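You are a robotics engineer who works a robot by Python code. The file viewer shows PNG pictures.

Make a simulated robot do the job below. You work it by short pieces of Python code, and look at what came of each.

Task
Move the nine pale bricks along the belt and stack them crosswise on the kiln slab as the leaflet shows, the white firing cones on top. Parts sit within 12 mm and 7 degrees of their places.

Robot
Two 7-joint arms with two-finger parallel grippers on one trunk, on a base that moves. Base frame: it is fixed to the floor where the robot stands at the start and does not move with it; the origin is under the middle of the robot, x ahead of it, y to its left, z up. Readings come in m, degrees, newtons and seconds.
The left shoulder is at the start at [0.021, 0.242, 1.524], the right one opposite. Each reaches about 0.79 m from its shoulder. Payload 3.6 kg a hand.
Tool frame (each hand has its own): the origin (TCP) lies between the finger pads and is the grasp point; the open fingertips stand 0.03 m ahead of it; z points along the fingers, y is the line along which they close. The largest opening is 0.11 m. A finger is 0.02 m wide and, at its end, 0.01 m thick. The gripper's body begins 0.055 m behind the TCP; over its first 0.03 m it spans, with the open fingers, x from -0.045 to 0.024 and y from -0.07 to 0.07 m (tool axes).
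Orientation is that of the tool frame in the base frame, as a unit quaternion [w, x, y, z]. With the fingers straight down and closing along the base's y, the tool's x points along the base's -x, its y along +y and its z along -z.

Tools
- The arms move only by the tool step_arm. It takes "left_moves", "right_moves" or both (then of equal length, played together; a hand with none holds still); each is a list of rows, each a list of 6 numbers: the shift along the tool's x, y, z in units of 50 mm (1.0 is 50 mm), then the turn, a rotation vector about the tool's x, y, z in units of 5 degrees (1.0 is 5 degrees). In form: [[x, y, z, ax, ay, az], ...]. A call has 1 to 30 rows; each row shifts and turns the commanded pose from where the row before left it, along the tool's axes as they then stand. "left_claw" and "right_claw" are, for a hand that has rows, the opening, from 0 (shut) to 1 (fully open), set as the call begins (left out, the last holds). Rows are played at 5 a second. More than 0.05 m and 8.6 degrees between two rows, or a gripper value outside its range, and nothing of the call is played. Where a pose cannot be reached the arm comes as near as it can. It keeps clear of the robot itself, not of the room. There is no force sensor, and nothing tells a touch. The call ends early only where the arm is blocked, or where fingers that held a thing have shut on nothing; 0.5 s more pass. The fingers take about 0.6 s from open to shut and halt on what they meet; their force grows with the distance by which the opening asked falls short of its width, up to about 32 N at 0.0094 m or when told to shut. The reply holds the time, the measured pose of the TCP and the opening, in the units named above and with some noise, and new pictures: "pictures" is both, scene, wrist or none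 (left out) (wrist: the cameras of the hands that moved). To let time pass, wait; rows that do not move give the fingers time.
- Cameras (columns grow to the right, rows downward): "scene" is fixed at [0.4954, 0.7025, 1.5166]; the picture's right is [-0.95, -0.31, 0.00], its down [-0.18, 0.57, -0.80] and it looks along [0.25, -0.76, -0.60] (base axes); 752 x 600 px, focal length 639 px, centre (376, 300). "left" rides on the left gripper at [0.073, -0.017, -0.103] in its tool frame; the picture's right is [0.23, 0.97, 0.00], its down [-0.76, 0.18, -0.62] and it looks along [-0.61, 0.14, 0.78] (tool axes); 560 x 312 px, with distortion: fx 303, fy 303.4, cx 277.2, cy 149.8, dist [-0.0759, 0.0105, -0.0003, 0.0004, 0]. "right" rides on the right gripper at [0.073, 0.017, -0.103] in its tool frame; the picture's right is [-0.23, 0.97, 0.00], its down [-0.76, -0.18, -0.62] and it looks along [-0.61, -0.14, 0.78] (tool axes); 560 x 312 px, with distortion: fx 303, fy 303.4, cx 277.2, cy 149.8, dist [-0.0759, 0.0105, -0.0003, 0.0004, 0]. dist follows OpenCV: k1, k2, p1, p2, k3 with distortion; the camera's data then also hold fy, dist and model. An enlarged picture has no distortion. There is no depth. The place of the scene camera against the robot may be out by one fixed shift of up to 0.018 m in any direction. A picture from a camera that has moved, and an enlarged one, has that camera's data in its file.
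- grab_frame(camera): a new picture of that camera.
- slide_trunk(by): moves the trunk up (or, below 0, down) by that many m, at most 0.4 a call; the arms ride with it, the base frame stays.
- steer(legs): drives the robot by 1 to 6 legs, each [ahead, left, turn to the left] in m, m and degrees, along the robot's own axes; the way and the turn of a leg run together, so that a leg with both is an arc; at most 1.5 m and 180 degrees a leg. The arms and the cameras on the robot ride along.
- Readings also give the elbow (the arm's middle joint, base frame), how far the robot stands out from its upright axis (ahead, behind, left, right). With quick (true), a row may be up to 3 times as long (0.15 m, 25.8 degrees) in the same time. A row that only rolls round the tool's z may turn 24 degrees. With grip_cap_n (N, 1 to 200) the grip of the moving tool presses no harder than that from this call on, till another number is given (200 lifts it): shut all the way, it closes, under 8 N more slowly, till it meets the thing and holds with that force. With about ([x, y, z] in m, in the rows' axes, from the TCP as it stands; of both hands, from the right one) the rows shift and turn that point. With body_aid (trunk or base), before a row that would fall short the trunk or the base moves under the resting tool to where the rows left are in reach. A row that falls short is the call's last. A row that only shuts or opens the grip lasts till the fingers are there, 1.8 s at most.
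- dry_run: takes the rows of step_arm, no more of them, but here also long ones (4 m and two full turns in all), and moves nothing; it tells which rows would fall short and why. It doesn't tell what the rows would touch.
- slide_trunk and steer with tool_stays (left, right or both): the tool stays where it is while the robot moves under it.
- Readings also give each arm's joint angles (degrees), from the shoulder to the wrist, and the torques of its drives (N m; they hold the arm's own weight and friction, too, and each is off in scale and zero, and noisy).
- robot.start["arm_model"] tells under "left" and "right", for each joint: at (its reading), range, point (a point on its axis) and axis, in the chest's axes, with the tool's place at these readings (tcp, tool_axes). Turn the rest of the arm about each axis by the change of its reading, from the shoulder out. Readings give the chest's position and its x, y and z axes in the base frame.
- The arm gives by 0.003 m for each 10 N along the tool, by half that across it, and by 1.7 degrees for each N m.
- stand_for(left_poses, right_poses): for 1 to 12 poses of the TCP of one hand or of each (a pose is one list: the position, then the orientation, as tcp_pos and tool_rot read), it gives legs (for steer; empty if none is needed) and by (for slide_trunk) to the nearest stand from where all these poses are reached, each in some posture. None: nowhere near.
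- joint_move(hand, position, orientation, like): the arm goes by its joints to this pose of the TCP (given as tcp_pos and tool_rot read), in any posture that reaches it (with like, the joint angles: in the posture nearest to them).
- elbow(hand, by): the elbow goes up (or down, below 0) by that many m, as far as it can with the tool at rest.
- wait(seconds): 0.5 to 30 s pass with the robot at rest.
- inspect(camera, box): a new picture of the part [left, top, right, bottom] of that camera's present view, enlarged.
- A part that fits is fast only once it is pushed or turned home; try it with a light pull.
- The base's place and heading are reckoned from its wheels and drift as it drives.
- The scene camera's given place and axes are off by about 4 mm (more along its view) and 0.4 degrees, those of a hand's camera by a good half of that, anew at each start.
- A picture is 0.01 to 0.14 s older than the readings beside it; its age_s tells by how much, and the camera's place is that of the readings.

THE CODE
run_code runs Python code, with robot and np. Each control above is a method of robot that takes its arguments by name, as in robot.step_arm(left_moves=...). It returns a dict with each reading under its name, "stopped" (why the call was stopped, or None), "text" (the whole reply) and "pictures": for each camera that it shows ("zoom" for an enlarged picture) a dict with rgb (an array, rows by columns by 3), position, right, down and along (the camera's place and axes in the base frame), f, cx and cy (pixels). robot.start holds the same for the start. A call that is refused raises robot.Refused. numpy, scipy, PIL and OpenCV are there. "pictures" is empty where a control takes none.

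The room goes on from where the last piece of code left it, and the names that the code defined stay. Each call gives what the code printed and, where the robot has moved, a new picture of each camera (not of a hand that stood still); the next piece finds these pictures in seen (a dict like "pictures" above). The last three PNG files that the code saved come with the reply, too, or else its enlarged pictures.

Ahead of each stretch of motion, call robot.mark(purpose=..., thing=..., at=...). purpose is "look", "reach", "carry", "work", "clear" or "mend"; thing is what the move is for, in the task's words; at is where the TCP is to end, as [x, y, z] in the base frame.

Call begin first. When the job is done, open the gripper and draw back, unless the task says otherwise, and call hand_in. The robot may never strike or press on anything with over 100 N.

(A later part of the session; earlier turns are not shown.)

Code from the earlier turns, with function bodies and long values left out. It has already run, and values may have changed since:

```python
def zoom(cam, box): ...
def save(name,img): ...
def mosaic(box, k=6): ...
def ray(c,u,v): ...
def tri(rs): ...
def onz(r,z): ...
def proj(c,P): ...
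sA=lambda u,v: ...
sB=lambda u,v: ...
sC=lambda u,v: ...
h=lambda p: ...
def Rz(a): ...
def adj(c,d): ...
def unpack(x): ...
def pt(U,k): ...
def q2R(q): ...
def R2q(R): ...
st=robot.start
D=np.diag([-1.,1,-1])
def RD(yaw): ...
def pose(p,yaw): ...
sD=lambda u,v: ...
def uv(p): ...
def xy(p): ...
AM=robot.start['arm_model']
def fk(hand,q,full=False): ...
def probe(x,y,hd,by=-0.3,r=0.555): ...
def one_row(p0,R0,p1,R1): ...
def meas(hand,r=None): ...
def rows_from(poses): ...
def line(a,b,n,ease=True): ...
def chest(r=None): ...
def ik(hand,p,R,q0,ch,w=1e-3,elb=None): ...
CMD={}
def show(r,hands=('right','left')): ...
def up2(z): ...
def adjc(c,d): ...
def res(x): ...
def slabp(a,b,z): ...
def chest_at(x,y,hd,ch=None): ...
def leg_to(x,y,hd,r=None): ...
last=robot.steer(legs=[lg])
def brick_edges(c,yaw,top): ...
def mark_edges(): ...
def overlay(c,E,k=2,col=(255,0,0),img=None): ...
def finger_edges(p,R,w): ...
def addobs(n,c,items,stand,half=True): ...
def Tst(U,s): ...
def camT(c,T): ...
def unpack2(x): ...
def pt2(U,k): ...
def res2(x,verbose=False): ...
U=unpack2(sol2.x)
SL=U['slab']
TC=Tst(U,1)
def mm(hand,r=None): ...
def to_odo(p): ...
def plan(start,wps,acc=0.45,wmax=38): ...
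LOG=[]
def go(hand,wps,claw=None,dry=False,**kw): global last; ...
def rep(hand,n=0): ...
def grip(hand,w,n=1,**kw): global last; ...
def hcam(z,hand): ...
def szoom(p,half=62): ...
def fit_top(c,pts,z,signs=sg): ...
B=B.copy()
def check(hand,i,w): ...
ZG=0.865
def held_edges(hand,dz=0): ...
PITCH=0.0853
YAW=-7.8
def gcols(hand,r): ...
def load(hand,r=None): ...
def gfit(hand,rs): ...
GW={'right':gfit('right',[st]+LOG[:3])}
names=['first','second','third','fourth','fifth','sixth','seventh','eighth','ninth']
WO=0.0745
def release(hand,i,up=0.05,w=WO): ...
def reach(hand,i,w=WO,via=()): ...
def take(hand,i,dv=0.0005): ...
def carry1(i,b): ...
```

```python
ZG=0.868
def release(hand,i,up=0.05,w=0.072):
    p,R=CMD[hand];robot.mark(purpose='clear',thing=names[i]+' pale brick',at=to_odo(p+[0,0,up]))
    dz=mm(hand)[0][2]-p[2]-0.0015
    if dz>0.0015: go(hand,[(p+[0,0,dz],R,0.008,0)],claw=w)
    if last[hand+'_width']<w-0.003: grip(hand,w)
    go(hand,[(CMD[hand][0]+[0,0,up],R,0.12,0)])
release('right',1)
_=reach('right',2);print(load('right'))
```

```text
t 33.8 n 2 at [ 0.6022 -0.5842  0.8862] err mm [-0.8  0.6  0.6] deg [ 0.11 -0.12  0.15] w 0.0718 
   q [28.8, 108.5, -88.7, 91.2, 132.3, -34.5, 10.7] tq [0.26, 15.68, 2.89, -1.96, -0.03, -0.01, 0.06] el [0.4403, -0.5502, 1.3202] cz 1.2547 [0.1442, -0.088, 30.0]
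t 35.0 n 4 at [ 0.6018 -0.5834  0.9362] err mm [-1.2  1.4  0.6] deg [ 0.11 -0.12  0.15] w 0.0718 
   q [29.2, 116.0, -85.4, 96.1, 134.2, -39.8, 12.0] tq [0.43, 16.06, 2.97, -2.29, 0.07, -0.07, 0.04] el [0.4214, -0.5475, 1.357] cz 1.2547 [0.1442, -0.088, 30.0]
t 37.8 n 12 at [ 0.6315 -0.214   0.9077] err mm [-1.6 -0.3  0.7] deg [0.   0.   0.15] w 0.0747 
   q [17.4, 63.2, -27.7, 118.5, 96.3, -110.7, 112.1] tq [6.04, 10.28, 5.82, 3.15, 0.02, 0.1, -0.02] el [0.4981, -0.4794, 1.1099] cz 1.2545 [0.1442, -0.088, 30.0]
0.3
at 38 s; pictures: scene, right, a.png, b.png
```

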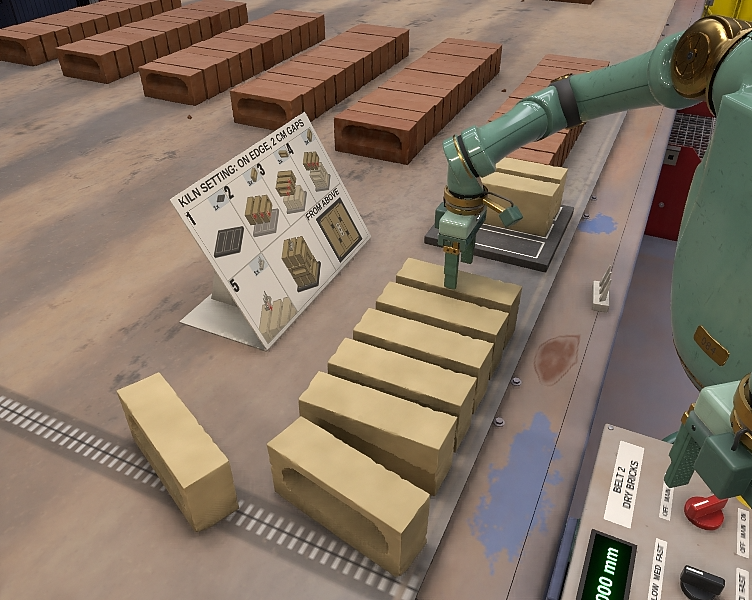

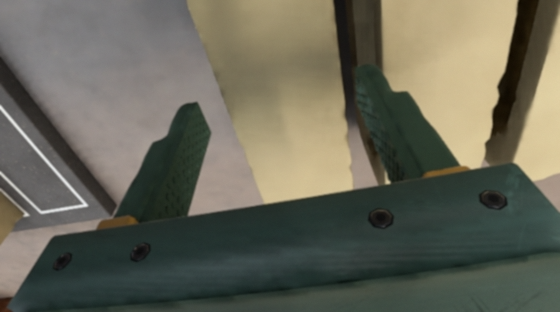

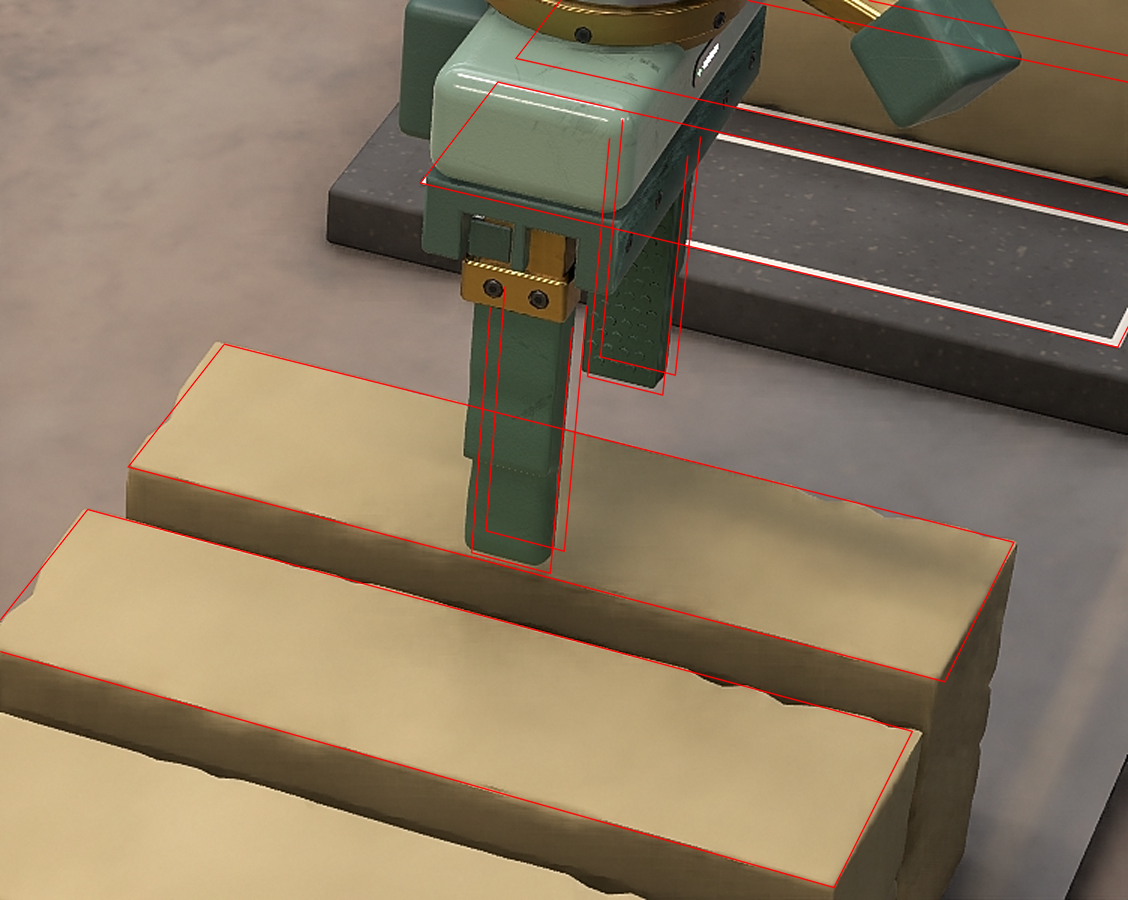

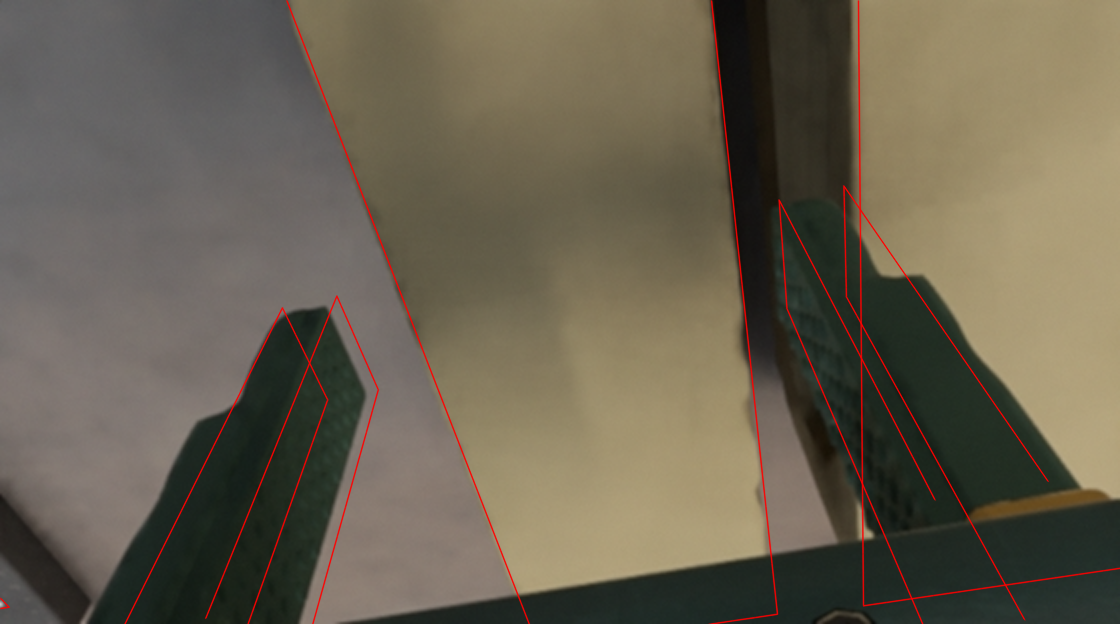

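```python
def carry1(i,b):
    zg=CMD['right'][0][2]
    robot.mark(purpose='carry',thing=names[i]+' pale brick',at=to_odo(slabp(-0.001,b,zg+0.02)))
    p,R=CMD['right']
    go('right',[(p+xy([0,-0.006,0.055]),R,0.1,0.022),(slabp(-0.001,b,zg+0.055),RD(YAW),0.18,0.02),(slabp(-0.001,b,zg+0.03),RD(YAW),0.07,0.001),(slabp(-0.001,b,zg+0.0178),RD(YAW),0.03,0)])
    print('load',load('right'))
    save('a.png',overlay(szoom(mm('right')[0]-[0,0,0.05],75),held_edges('right',0.0035),k=1.5))
B[2,0]+=0.001
take('right',2,dv=0);carry1(2,PITCH)
```

```text
t 38.8 n 4 at [ 0.6327 -0.2138  0.868 ] err mm [-1.4 -0.1  0. ] deg [0.   0.   0.15] w 0.0747 
   q [14.6, 59.2, -28.8, 113.6, 88.8, -106.0, 107.0] tq [5.83, 10.21, 5.53, 3.64, -0.05, 0.08, 0.07] el [0.4842, -0.4704, 1.0884] cz 1.2545 [0.1442, -0.088, 29.9]
t 39.8 n 0 at [ 0.6343 -0.2125  0.8672] err mm [ 0.2  1.1 -0.8] deg [-0.01 -0.11  0.04] w 0.0636 
   q [14.8, 59.1, -28.9, 113.6, 88.7, -106.1, 107.2] tq [4.5, 10.89, 5.28, 2.77, -0.3, -0.2, -0.09] el [0.4879, -0.4707, 1.0879] cz 1.2534 [0.1442, -0.0879, 30.0]
t 43.4 n 16 at [ 0.6152 -0.5022  0.8877] err mm [ 0.6 -1.9  1.9] deg [0.12 0.11 0.04] w 0.0636 
   q [9.2, 109.6, -66.5, 103.5, 114.7, -31.3, 36.6] tq [4.83, 22.37, 5.52, -2.12, -0.02, 0.15, 0.07] el [0.4665, -0.5301, 1.3353] cz 1.2538 [0.1442, -0.088, 29.9]
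load 19.7
at 43 s; pictures: scene, right, a.png
```

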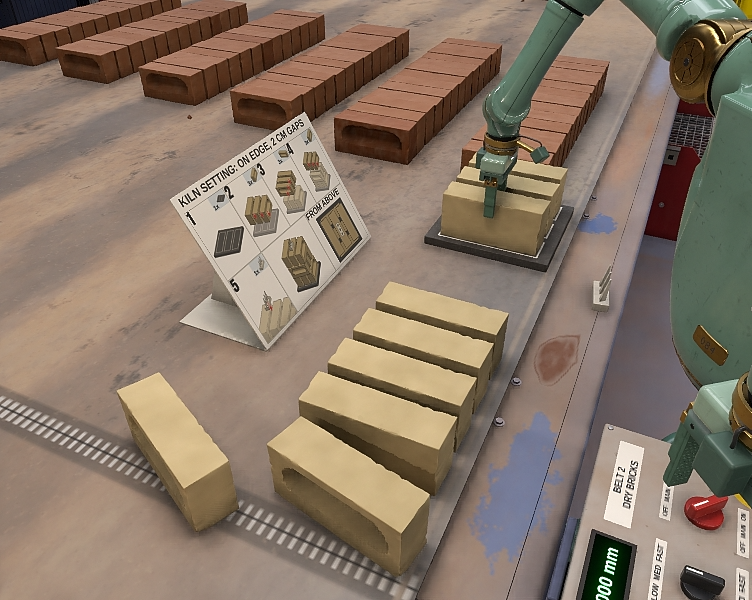

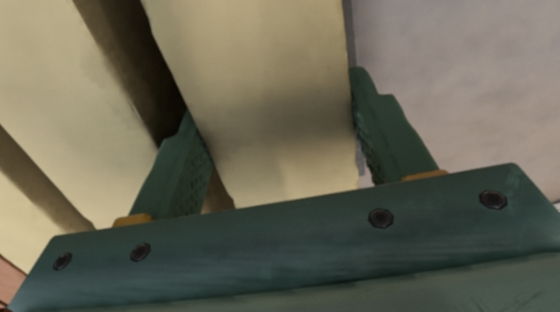

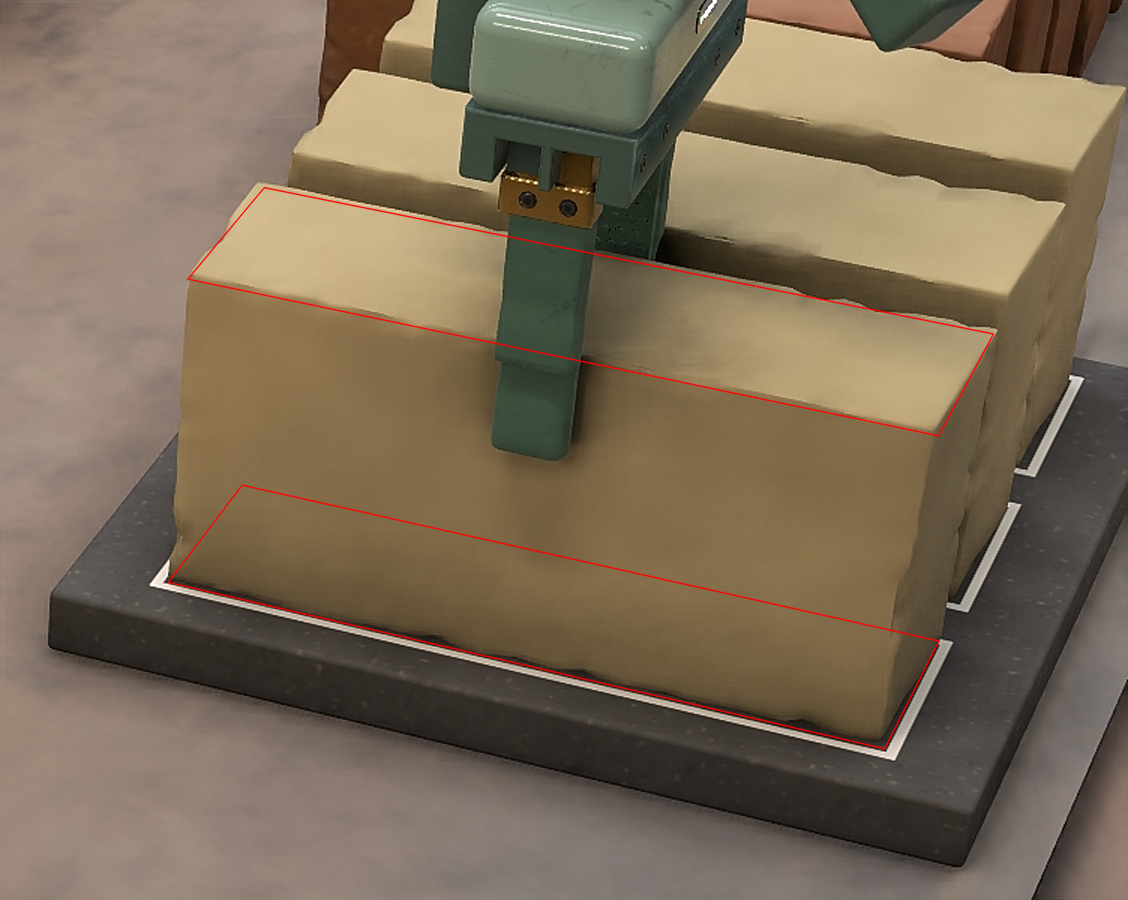

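```python
release('right',2)
_=reach('right',3);print(load('right'))
def layer_edges(k,js=(-1,0,1),H=0.1):
    E=[]
    for j in js:
        c=slabp(j*PITCH,0,0) if k==1 else slabp(0,j*PITCH,0)
        E+=brick_edges(c,SL[3]+(np.pi/2 if k==1 else 0),U['zt']+0.0202+k*H)
    return E
save('c.png',overlay(szoom(slabp(0,0,0.85),80),layer_edges(0),k=1.5))
```

```text
t 44.0 n 0 at [ 0.6156 -0.5025  0.8869] err mm [ 0.9 -2.2  1.1] deg [0.12 0.11 0.04] w 0.0715 
   q [9.0, 109.3, -66.3, 103.3, 114.4, -31.2, 36.9] tq [2.58, 15.74, 2.67, -1.43, 0.05, -0.07, 0.0] el [0.471, -0.5306, 1.3268] cz 1.2534 [0.1442, -0.088, 30.0]
t 45.2 n 4 at [ 0.6154 -0.5013  0.9385] err mm [ 0.8 -1.   2.7] deg [0.12 0.11 0.04] w 0.0715 
   q [13.0, 117.2, -67.2, 108.1, 121.9, -35.0, 33.2] tq [2.31, 15.13, 3.32, -1.91, 0.03, -0.1, 0.07] el [0.449, -0.5245, 1.3707] cz 1.2533 [0.1442, -0.088, 30.0]
t 48.0 n 12 at [ 0.6438 -0.1295  0.9068] err mm [-2.2  1.3 -0.2] deg [0.01 0.11 0.04] w 0.0748 
   q [-63.1, 138.5, 27.6, 110.5, 103.1, -46.8, 110.3] tq [11.27, 3.08, 4.53, -0.58, -0.09, 0.07, 0.1] el [0.6109, -0.3248, 1.3157] cz 1.2539 [0.1442, -0.088, 30.0]
-2.7
at 48 s; pictures: scene, right, a.png, b.png, c.png
```

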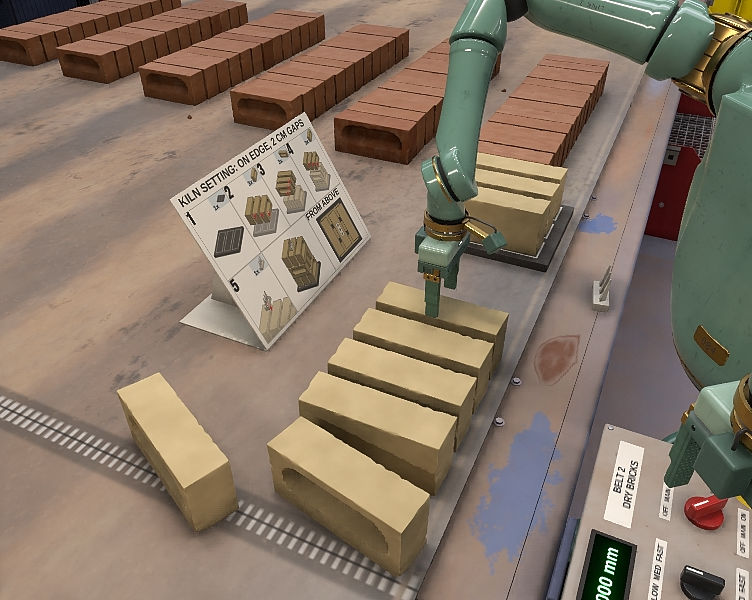

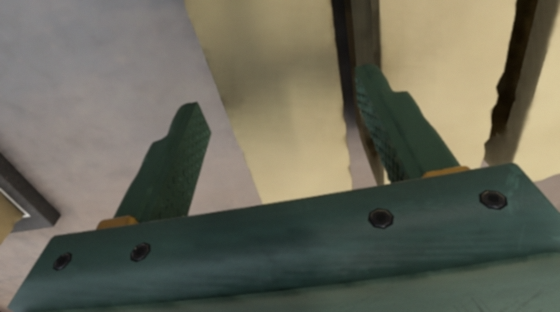

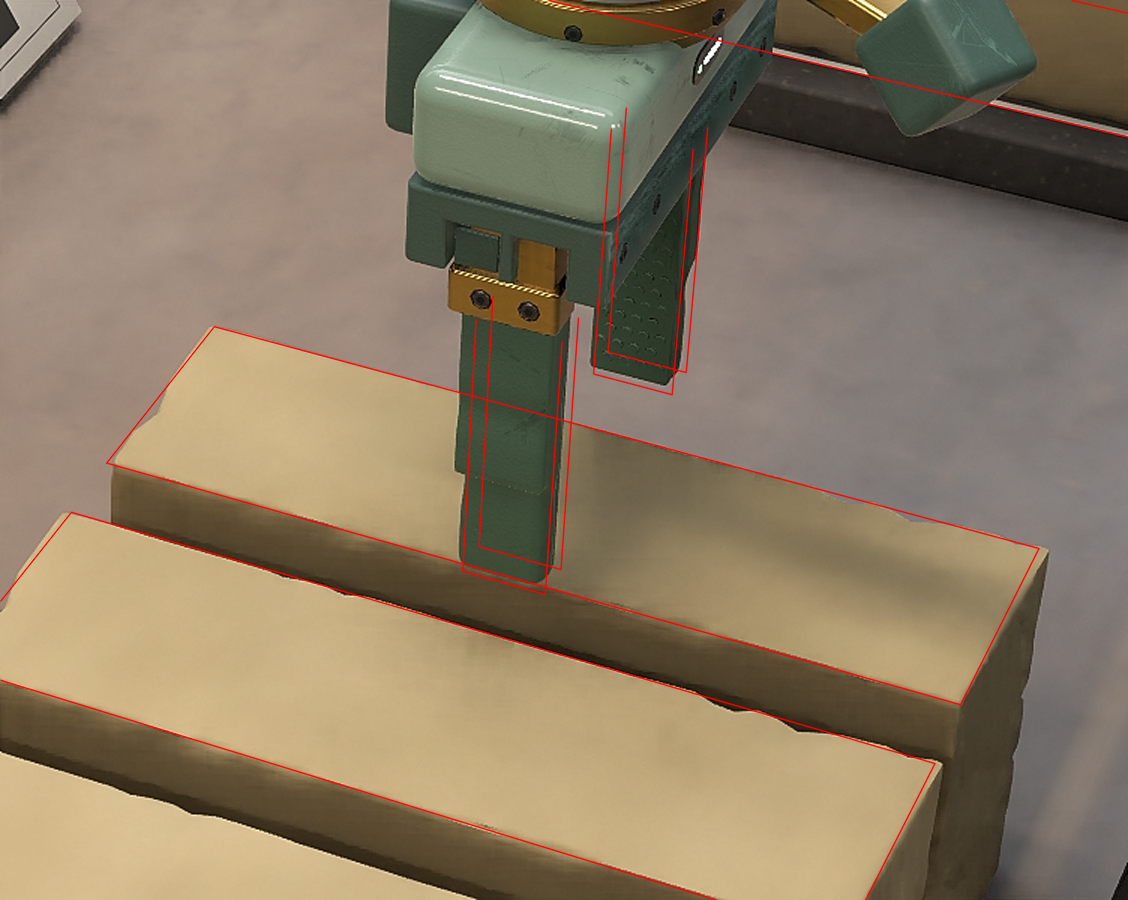

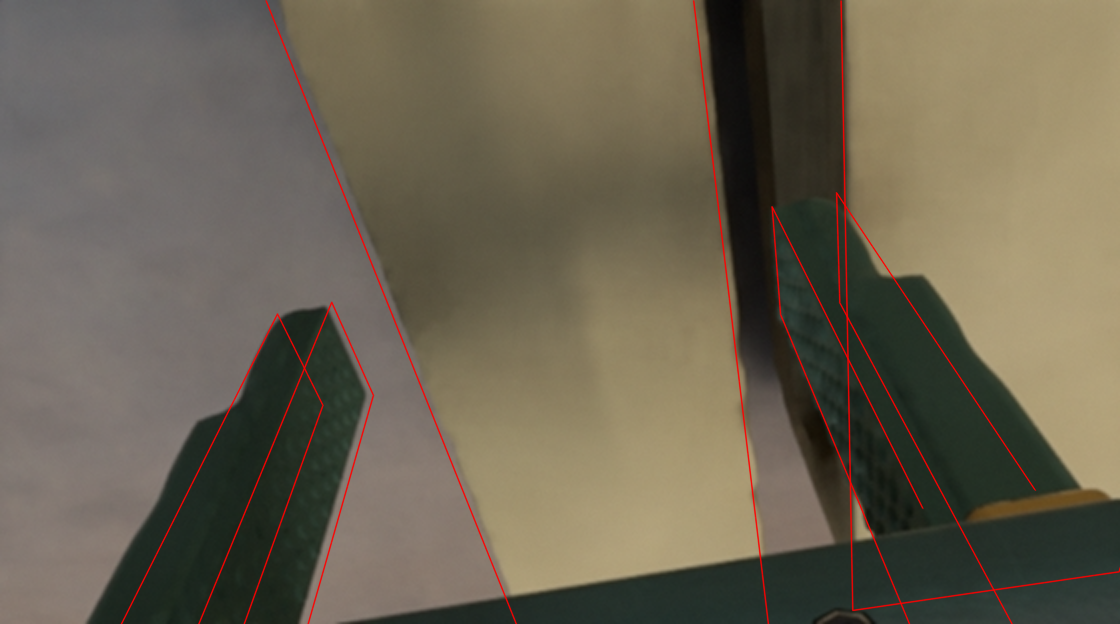

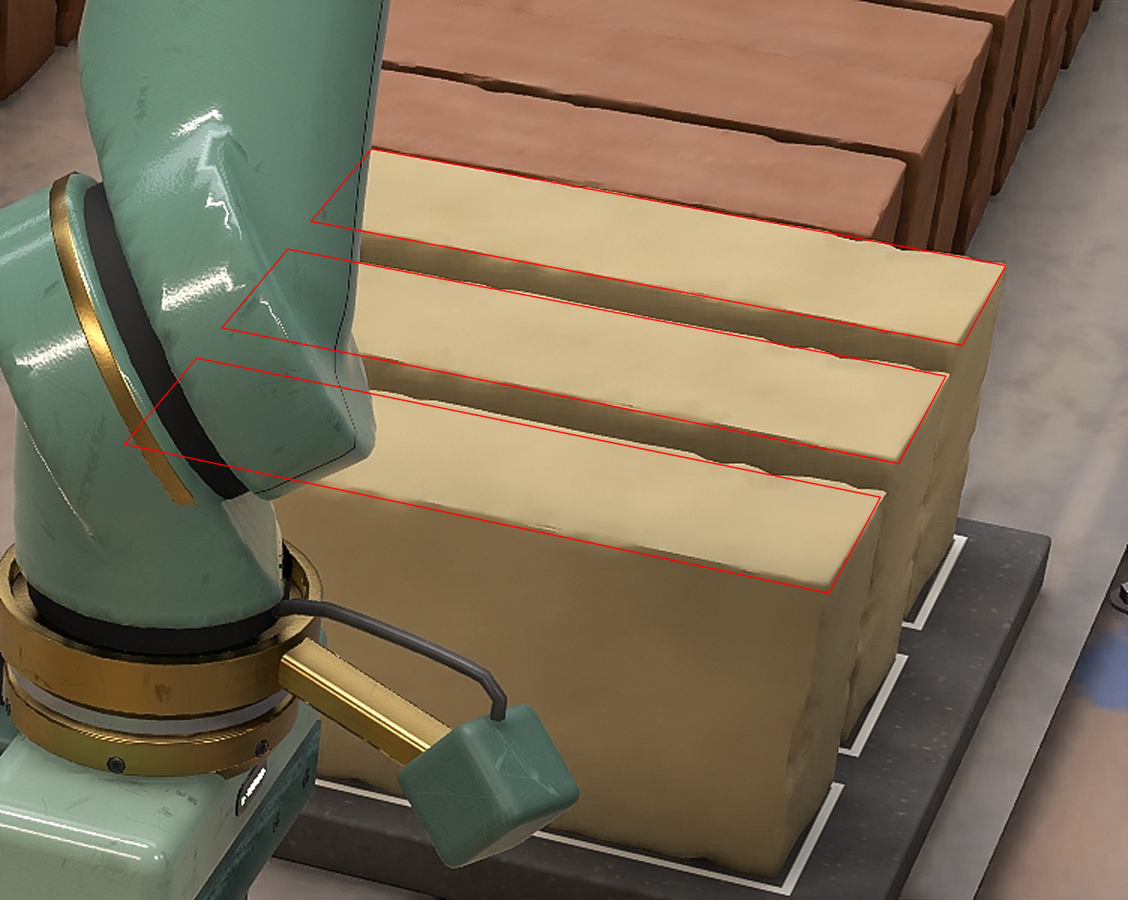

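```python
def sl_uv(p): return Rz(-SL[3])@(np.array(p)-[SL[0],SL[1],0])
def wps2(p,R,a,side,zp):
    zc=zp+0.03;R2=RD(YAW-90)
    if side==0:
        mid=[(slabp(0.0,0.29,zc+0.005),RD(YAW-40),0.16,0.06),(slabp(a,0,zc),R2,0.16,0.02)]
    else:
        mid=[(slabp(a+0.022,0.245,zc+0.005),R2,0.16,0.03),(slabp(a+0.012,0.03,zc),R2,0.16,0.02),(slabp(a,0,zc-0.008),R2,0.08,0.008)]
    return [(p+xy([0,-0.02,0.06]),R,0.1,0.03)]+mid+[(slabp(a,0,zp+0.012),R2,0.07,0.001),(slabp(a,0,zp),R2,0.025,0)]
pg=np.array([B[3,0],B[3,1],ZG])
w=wps2(pg,RD(YAW),-PITCH,0,ZG+0.0202+0.097)
ps=[CMD['right']]+plan((pg,RD(YAW)),w);rw=rows_from(ps);print(len(rw),robot.dry_run(right_moves=rw)['text'])
sh=TC[0]@(chest()[0]+chest()[1]@AM['right']['point'][1])+TC[1];print(sl_uv(sh),min(np.linalg.norm(p+[0,0,.19]-sh) for p,_ in ps))
```

```text
27 every row is in reach
[-0.3311  0.2726  1.2524] 0.3158076078319058
at 48 s; pictures: scene
```

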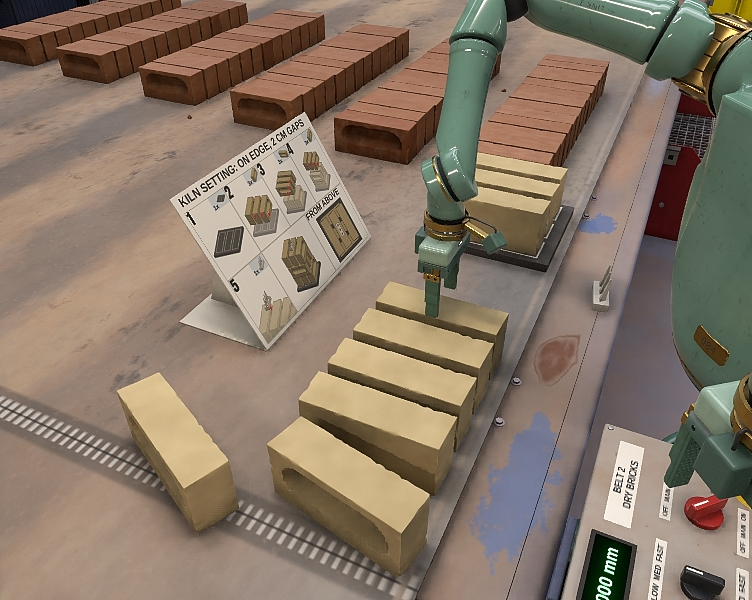

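```python
def carry2(i,a,side,H):
    p,R=CMD['right'];zp=p[2]+0.0202+H
    robot.mark(purpose='carry',thing=names[i]+' pale brick',at=to_odo(slabp(a,0,zp)))
    go('right',wps2(p,R,a,side,zp));print('load',load('right'))
    save('a.png',overlay(szoom(slabp(0,0,0.92),85),layer_edges(1),k=1.5))
take('right',3,dv=0);carry2(3,-PITCH,0,0.097)
```

```text
t 49.2 n 4 at [ 0.6472 -0.1321  0.8672] err mm [ 1.2 -1.3 -0.8] deg [0.12 0.11 0.04] w 0.0748 
   q [-66.3, 146.5, 20.2, 106.1, 101.4, -34.0, 108.4] tq [11.74, 2.41, 3.63, -0.84, 0.07, -0.08, 0.02] el [0.615, -0.2845, 1.3064] cz 1.2518 [0.1442, -0.088, 29.9]
t 50.1 n 0 at [ 0.6448 -0.1295  0.8686] err mm [-1.2  1.2  0.6] deg [-0.11  0.01  0.04] w 0.0635 
   q [-66.3, 146.8, 20.3, 106.0, 101.7, -34.2, 108.4] tq [10.97, 0.25, 1.18, -0.45, -0.15, -0.66, 0.05] el [0.6182, -0.2808, 1.3068] cz 1.252 [0.1442, -0.0879, 30.0]
t 55.6 n 26 at [ 0.5214 -0.5746  0.9878] err mm [ 1.9 -1.3  2.6] deg [ 0.15 -0.17 -0.16] w 0.0635 
   q [33.7, 132.7, -93.4, 114.3, 130.9, -35.4, 99.7] tq [-1.83, 17.51, 5.15, -2.39, -0.05, 0.25, 0.07] el [0.3566, -0.5306, 1.4182] cz 1.2555 [0.1442, -0.088, 29.9]
load 15.6
at 56 s; pictures: scene, right, a.png
```

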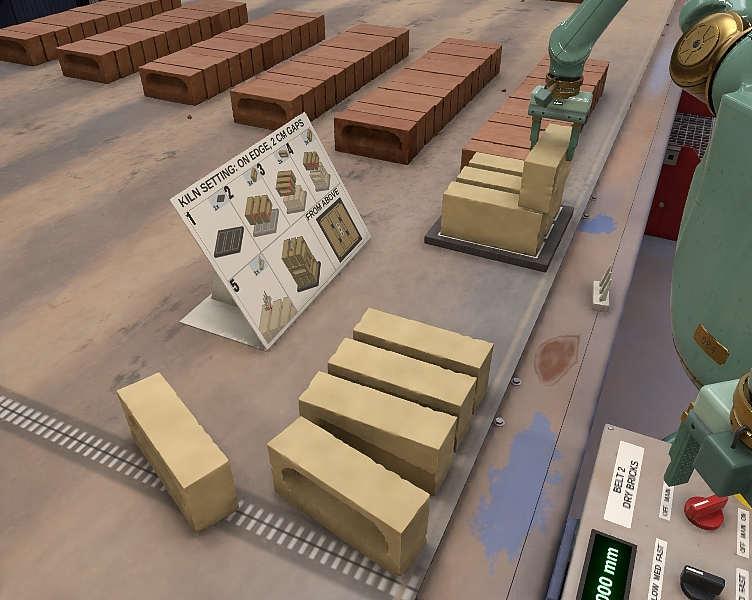

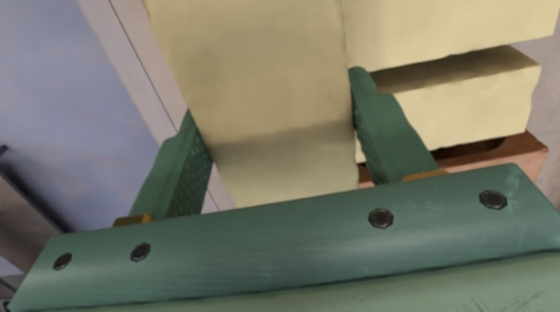

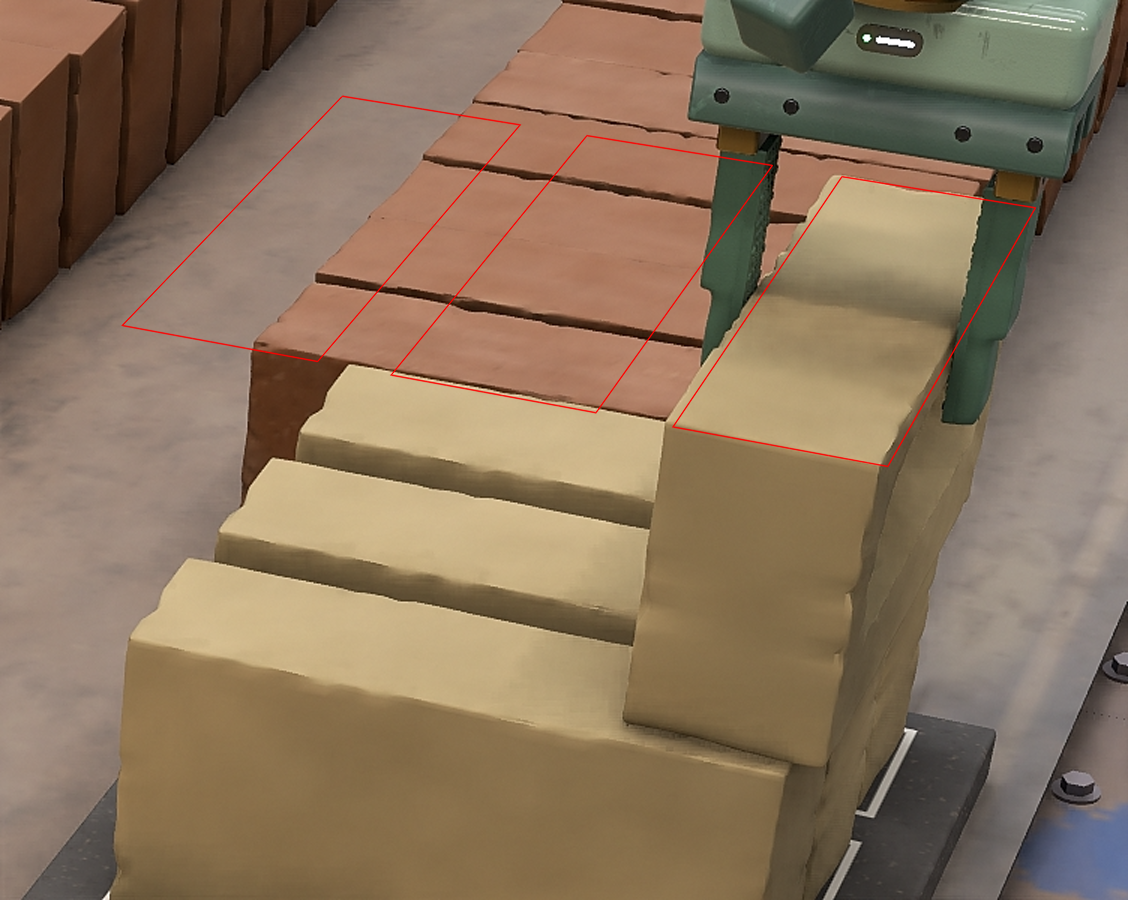

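```python
release('right',3,w=WO)
def try_reach(i,via,hand='right'):
    Rb=RD(YAW)
    w=list(via)+[([B[i,0],B[i,1],0.935],Rb,0.22,0.025),([B[i,0],B[i,1],0.907],Rb,0.1,0)]
    ps=plan(CMD[hand],w);rw=rows_from(ps+[(np.array([B[i,0],B[i,1],ZG]),Rb)])
    print(i,len(rw),round(min(np.linalg.norm(p+[0,0,.19]-sh) for p,_ in ps),3),robot.dry_run(right_moves=rw)['text'])
for i in (4,5,6):
    try_reach(i,[(slabp(-0.02,0.17,1.03),RD(YAW-55),0.22,0.05)])
    try_reach(i,[(slabp(-0.045,0.17,1.03),RD(YAW-55),0.22,0.05)])
```

```text
t 56.5 n 0 at [ 0.5187 -0.5736  0.986 ] err mm [-0.8 -0.3  0.8] deg [ 0.15 -0.17 -0.  ] w 0.0747 
   q [33.5, 132.3, -93.7, 114.3, 130.5, -34.9, 99.8] tq [-2.45, 13.09, 2.66, -1.8, -0.08, 0.06, 0.08] el [0.3562, -0.5314, 1.4176] cz 1.2552 [0.1442, -0.088, 30.0]
t 57.7 n 4 at [ 0.5216 -0.5725  1.0358] err mm [2.1 0.9 0.6] deg [ 0.24 -0.1  -0.  ] w 0.0747 
   q [34.3, 139.7, -89.1, 116.0, 137.4, -43.3, 98.4] tq [-2.0, 12.27, 3.03, -2.62, 0.04, -0.02, 0.02] el [0.3317, -0.5178, 1.4449] cz 1.2552 [0.1442, -0.088, 30.0]
4 19 0.316 every row is in reach
4 19 0.297 every row is in reach
5 20 0.315 every row is in reach
5 20 0.296 every row is in reach
6 22 0.315 every row is in reach
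6 22 0.294 every row is in reach
at 58 s; pictures: scene, right
```

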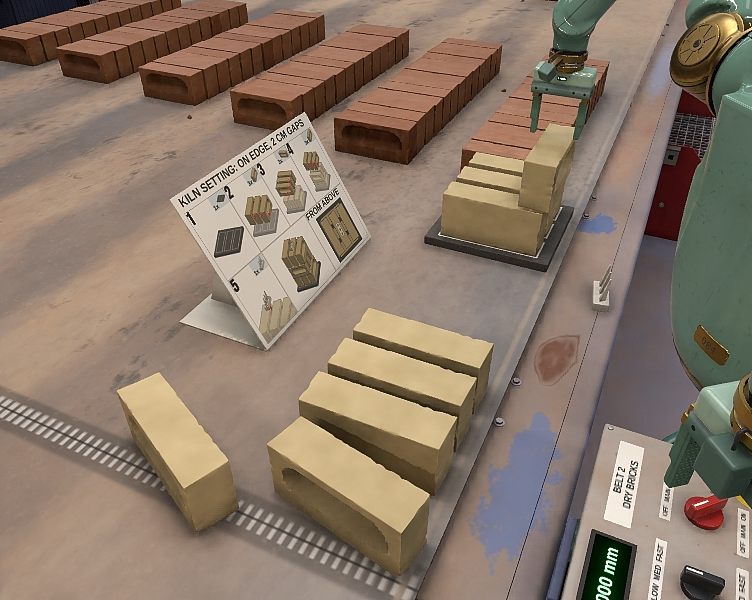

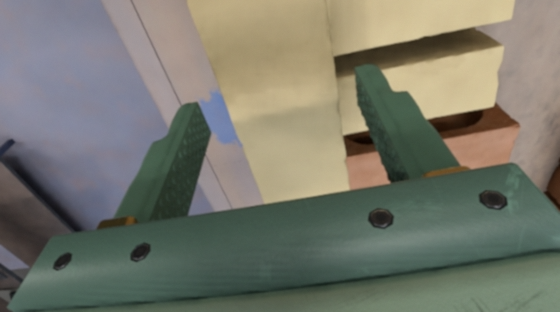

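```python
_=reach('right',4,via=[(slabp(-0.03,0.17,1.035),RD(YAW-55),0.22,0.05)]);print(load('right'))
```

```text
t 62.2 n 18 at [ 0.6546 -0.0465  0.908 ] err mm [-2.   1.2  1. ] deg [ 0.23 -0.01  0.15] w 0.0747 
   q [45.5, 36.6, -48.4, 99.0, 96.7, -124.9, 126.8] tq [10.94, 3.49, 5.37, 3.87, -0.07, 0.09, 0.03] el [0.5575, -0.3246, 1.0637] cz 1.2547 [0.1442, -0.088, 30.0]
-1.4
at 62 s; pictures: scene, right, a.png, b.png
```

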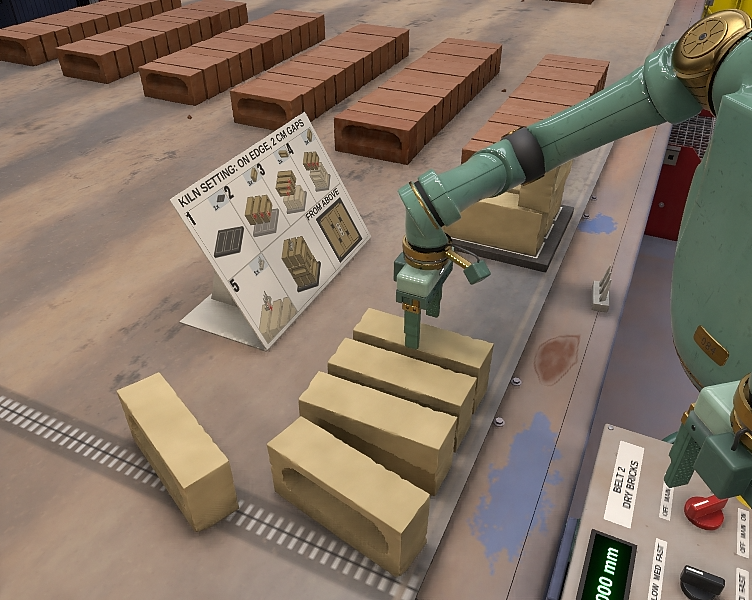

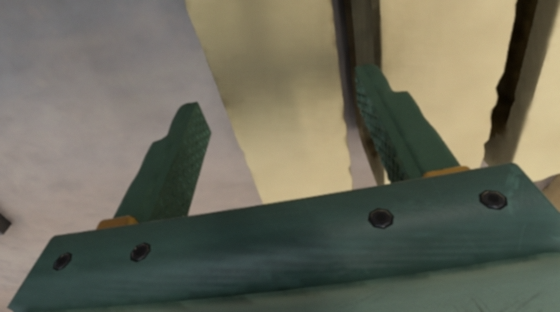

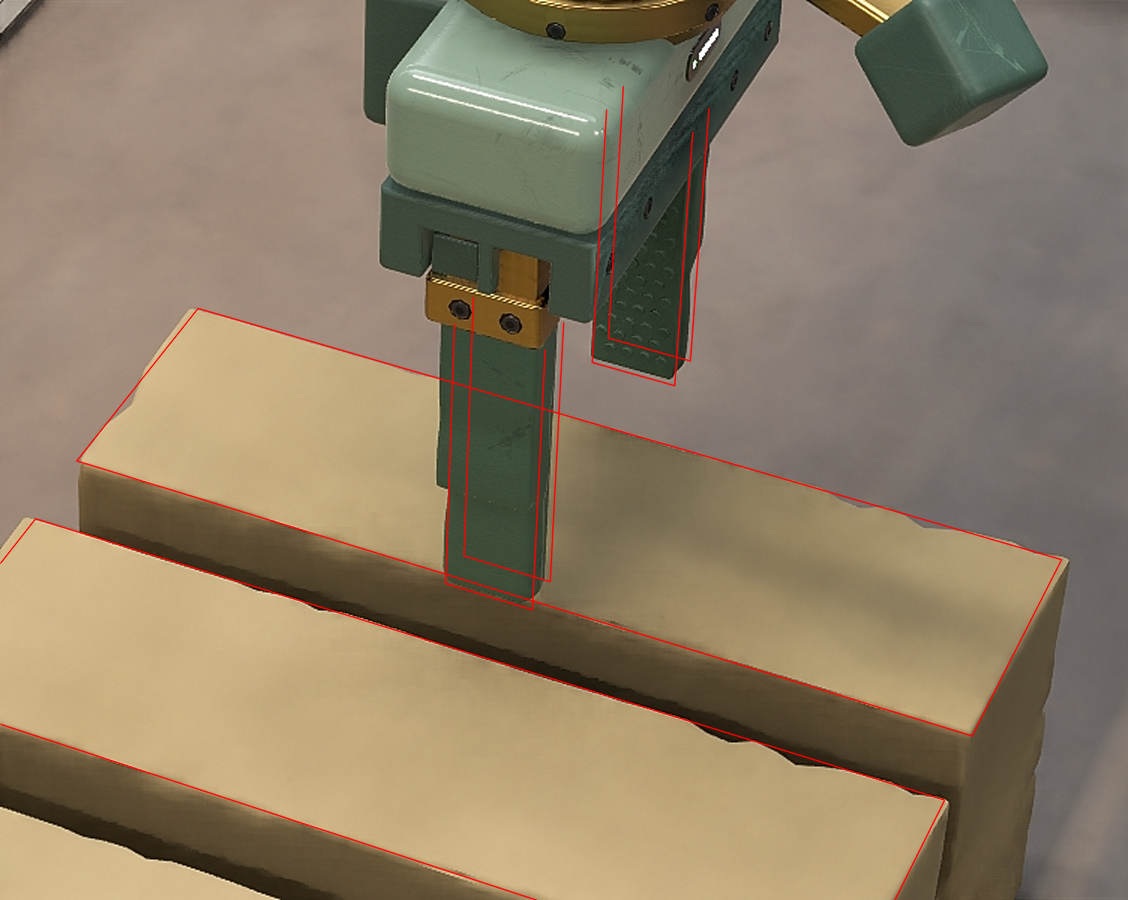

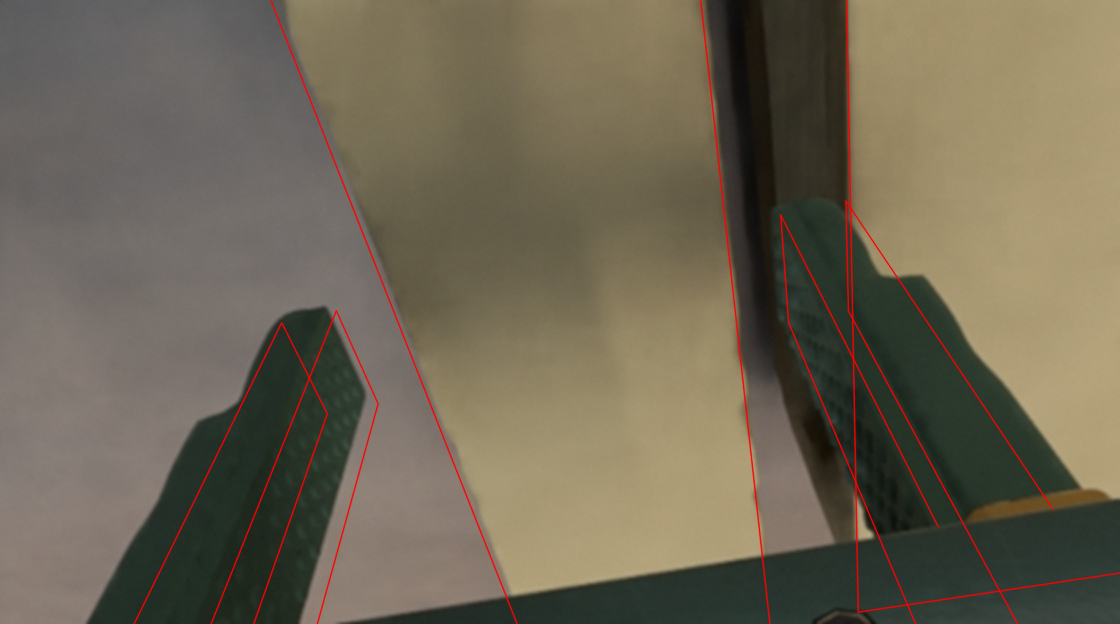

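```python
g_=np.array([[a,b,c] for a in np.linspace(-.1075,.1075,15) for b in(-.0325,0,.0325) for c in np.linspace(0,-.1,5)])
def boxes(rest,placed):
    out=[('b%d'%(j+1),B[j,:2],B[j,2],0.866) for j in rest]
    for k,j in placed:
        c=slabp(j*PITCH,0,0) if k==1 else slabp(0,j*PITCH,0)
        out.append(('L%d%+d'%(k+1,j),c[:2],SL[3]+(np.pi/2 if k==1 else 0),0.886+0.1*k))
    return out
def boxd(P,bx):
    q=np.abs((P-[bx[1][0],bx[1][1],bx[3]-0.05])@Rz(bx[2]))-[.1075,.0325,.05]
    return (np.linalg.norm(np.maximum(q,0),axis=1)+np.minimum(q.max(1),0)).min()
def clear(ps,bxs,Rb0=None):
    p0,R0=ps[0];Rb0=R0@D if Rb0 is None else Rb0
    loc=(g_@Rb0.T+[0,0,0.866-p0[2]])@R0
    d=np.array([[boxd(p+loc@R.T,b) for b in bxs] for p,R in ps])
    for k,b in enumerate(bxs): print(b[0],(d[:,k]*1000).round().astype(int))
    return d
pg=np.array([B[4,0],B[4,1],ZG])
ps=plan((pg,RD(YAW)),wps2(pg,RD(YAW),0.0,1,ZG+0.0202+0.097));print(len(ps))
d=clear(ps,boxes([5],[(1,-1),(0,1)]))
t=robot.dry_run(right_moves=rows_from([CMD['right']]+ps)[:30])['text'];print(t)
if d[:,:2].min()>0.017 and len(ps)<=31 and 'every' in t:
    take('right',4,dv=0);carry2(4,0.0,1,0.097)
```

```text
35
b6 [ 19  21  27  35  47  49  50  57  65  73  82  92 102 114 126 140 155 170 187 205 223 241 271 302 332 363 394 425 448 463 477 484 484 484 483]
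L2-1 [400 397 391 383 371 364 352 333 312 289 266 243 220 198 177 156 137 118 100  83  67  52  41  40  38  37  35  34  32  29  24  20  20  20  20]
L1+1 [389 386 380 373 360 345 325 299 274 249 225 202 180 158 138 118  99  82  66  53  43  36  32  31  30  29  29  28  27  25  21  13   6   1  -3]
every row is in reach
at 62 s; pictures: scene
```

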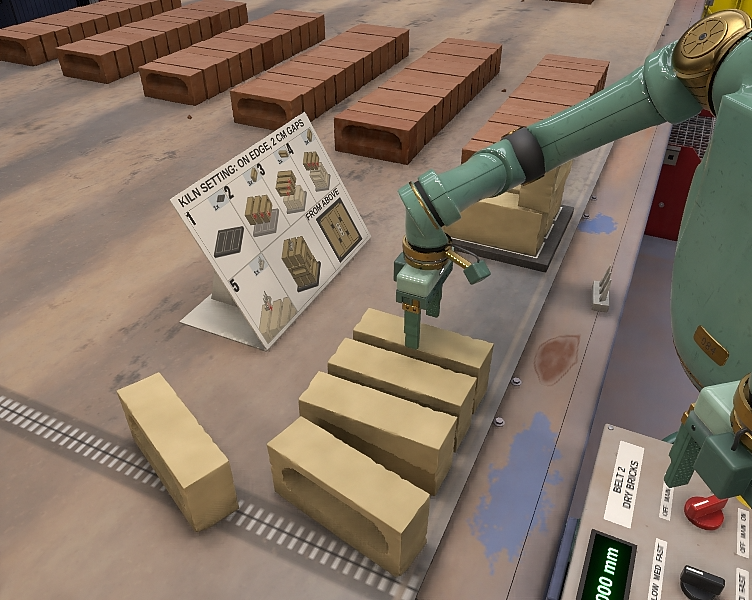

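```python
def wps2(p,R,a,side,zp):
    zc=zp+0.03;R2=RD(YAW-90)
    mid=[(slabp(a+0.022,0.245,zc+0.005),R2,0.22,0.03),(slabp(a+0.012,0.04,zc),R2,0.19,0.02),(slabp(a,0,zc-0.008),R2,0.09,0.008)]
    return [(p+xy([0,-0.02,0.06]),R,0.13,0.03)]+mid+[(slabp(a,0,zp+0.011),R2,0.07,0.001),(slabp(a,0,zp),R2,0.03,0)]
ps=plan((pg,RD(YAW)),wps2(pg,RD(YAW),0.0,1,ZG+0.0202+0.097));print(len(ps))
d=clear(ps,boxes([5],[(1,-1),(0,1)]))
t=robot.dry_run(right_moves=rows_from([CMD['right']]+ps)[:30])['text'];print(t)
if d[:,:2].min()>0.017 and len(ps)<=31 and 'every' in t:
    take('right',4,dv=0);carry2(4,0.0,1,0.097)
```

```text
28
b6 [ 19  21  29  41  49  51  61  72  85  99 115 133 153 175 199 224 252 289 326 363 400 432 450 466 482 484 484 483]
L2-1 [400 397 389 377 365 350 322 291 258 226 196 167 139 113  88  66  46  40  38  36  35  33  30  26  21  20  20  20]
L1+1 [389 386 379 366 348 321 285 251 218 186 156 128 101  77  57  42  33  31  30  29  28  27  26  23  19   8   2  -3]
every row is in reach
t 63.4 n 4 at [ 0.6558 -0.0458  0.8676] err mm [-0.8  1.9 -0.4] deg [ 0.23 -0.01  0.15] w 0.0747 
   q [41.7, 34.3, -47.9, 94.1, 88.3, -118.2, 119.6] tq [10.89, 2.95, 5.43, 3.92, -0.05, 0.11, 0.04] el [0.5416, -0.3221, 1.0453] cz 1.2547 [0.1442, -0.088, 30.0]
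t 64.3 n 0 at [ 0.6551 -0.0458  0.8682] err mm [-1.5  1.9  0.2] deg [ 0.11 -0.01  0.15] w 0.0636 
   q [41.8, 34.3, -48.0, 94.2, 88.4, -118.3, 119.8] tq [11.61, 2.82, 4.59, 3.19, 0.1, -0.33, 0.26] el [0.5416, -0.3221, 1.0453] cz 1.2547 [0.1442, -0.088, 29.9]
t 70.1 n 27 at [ 0.6045 -0.5875  0.988 ] err mm [ 0.5 -2.5  2.8] deg [-0.01 -0.16  0.41] w 0.0636 
   q [49.1, 122.0, -88.1, 98.7, 127.9, -58.5, 112.9] tq [-0.42, 16.01, 8.38, -2.3, 0.01, 0.24, 0.13] el [0.3673, -0.5603, 1.3549] cz 1.2545 [0.1442, -0.088, 29.9]
load 14.8
at 70 s; pictures: scene, right, a.png
```

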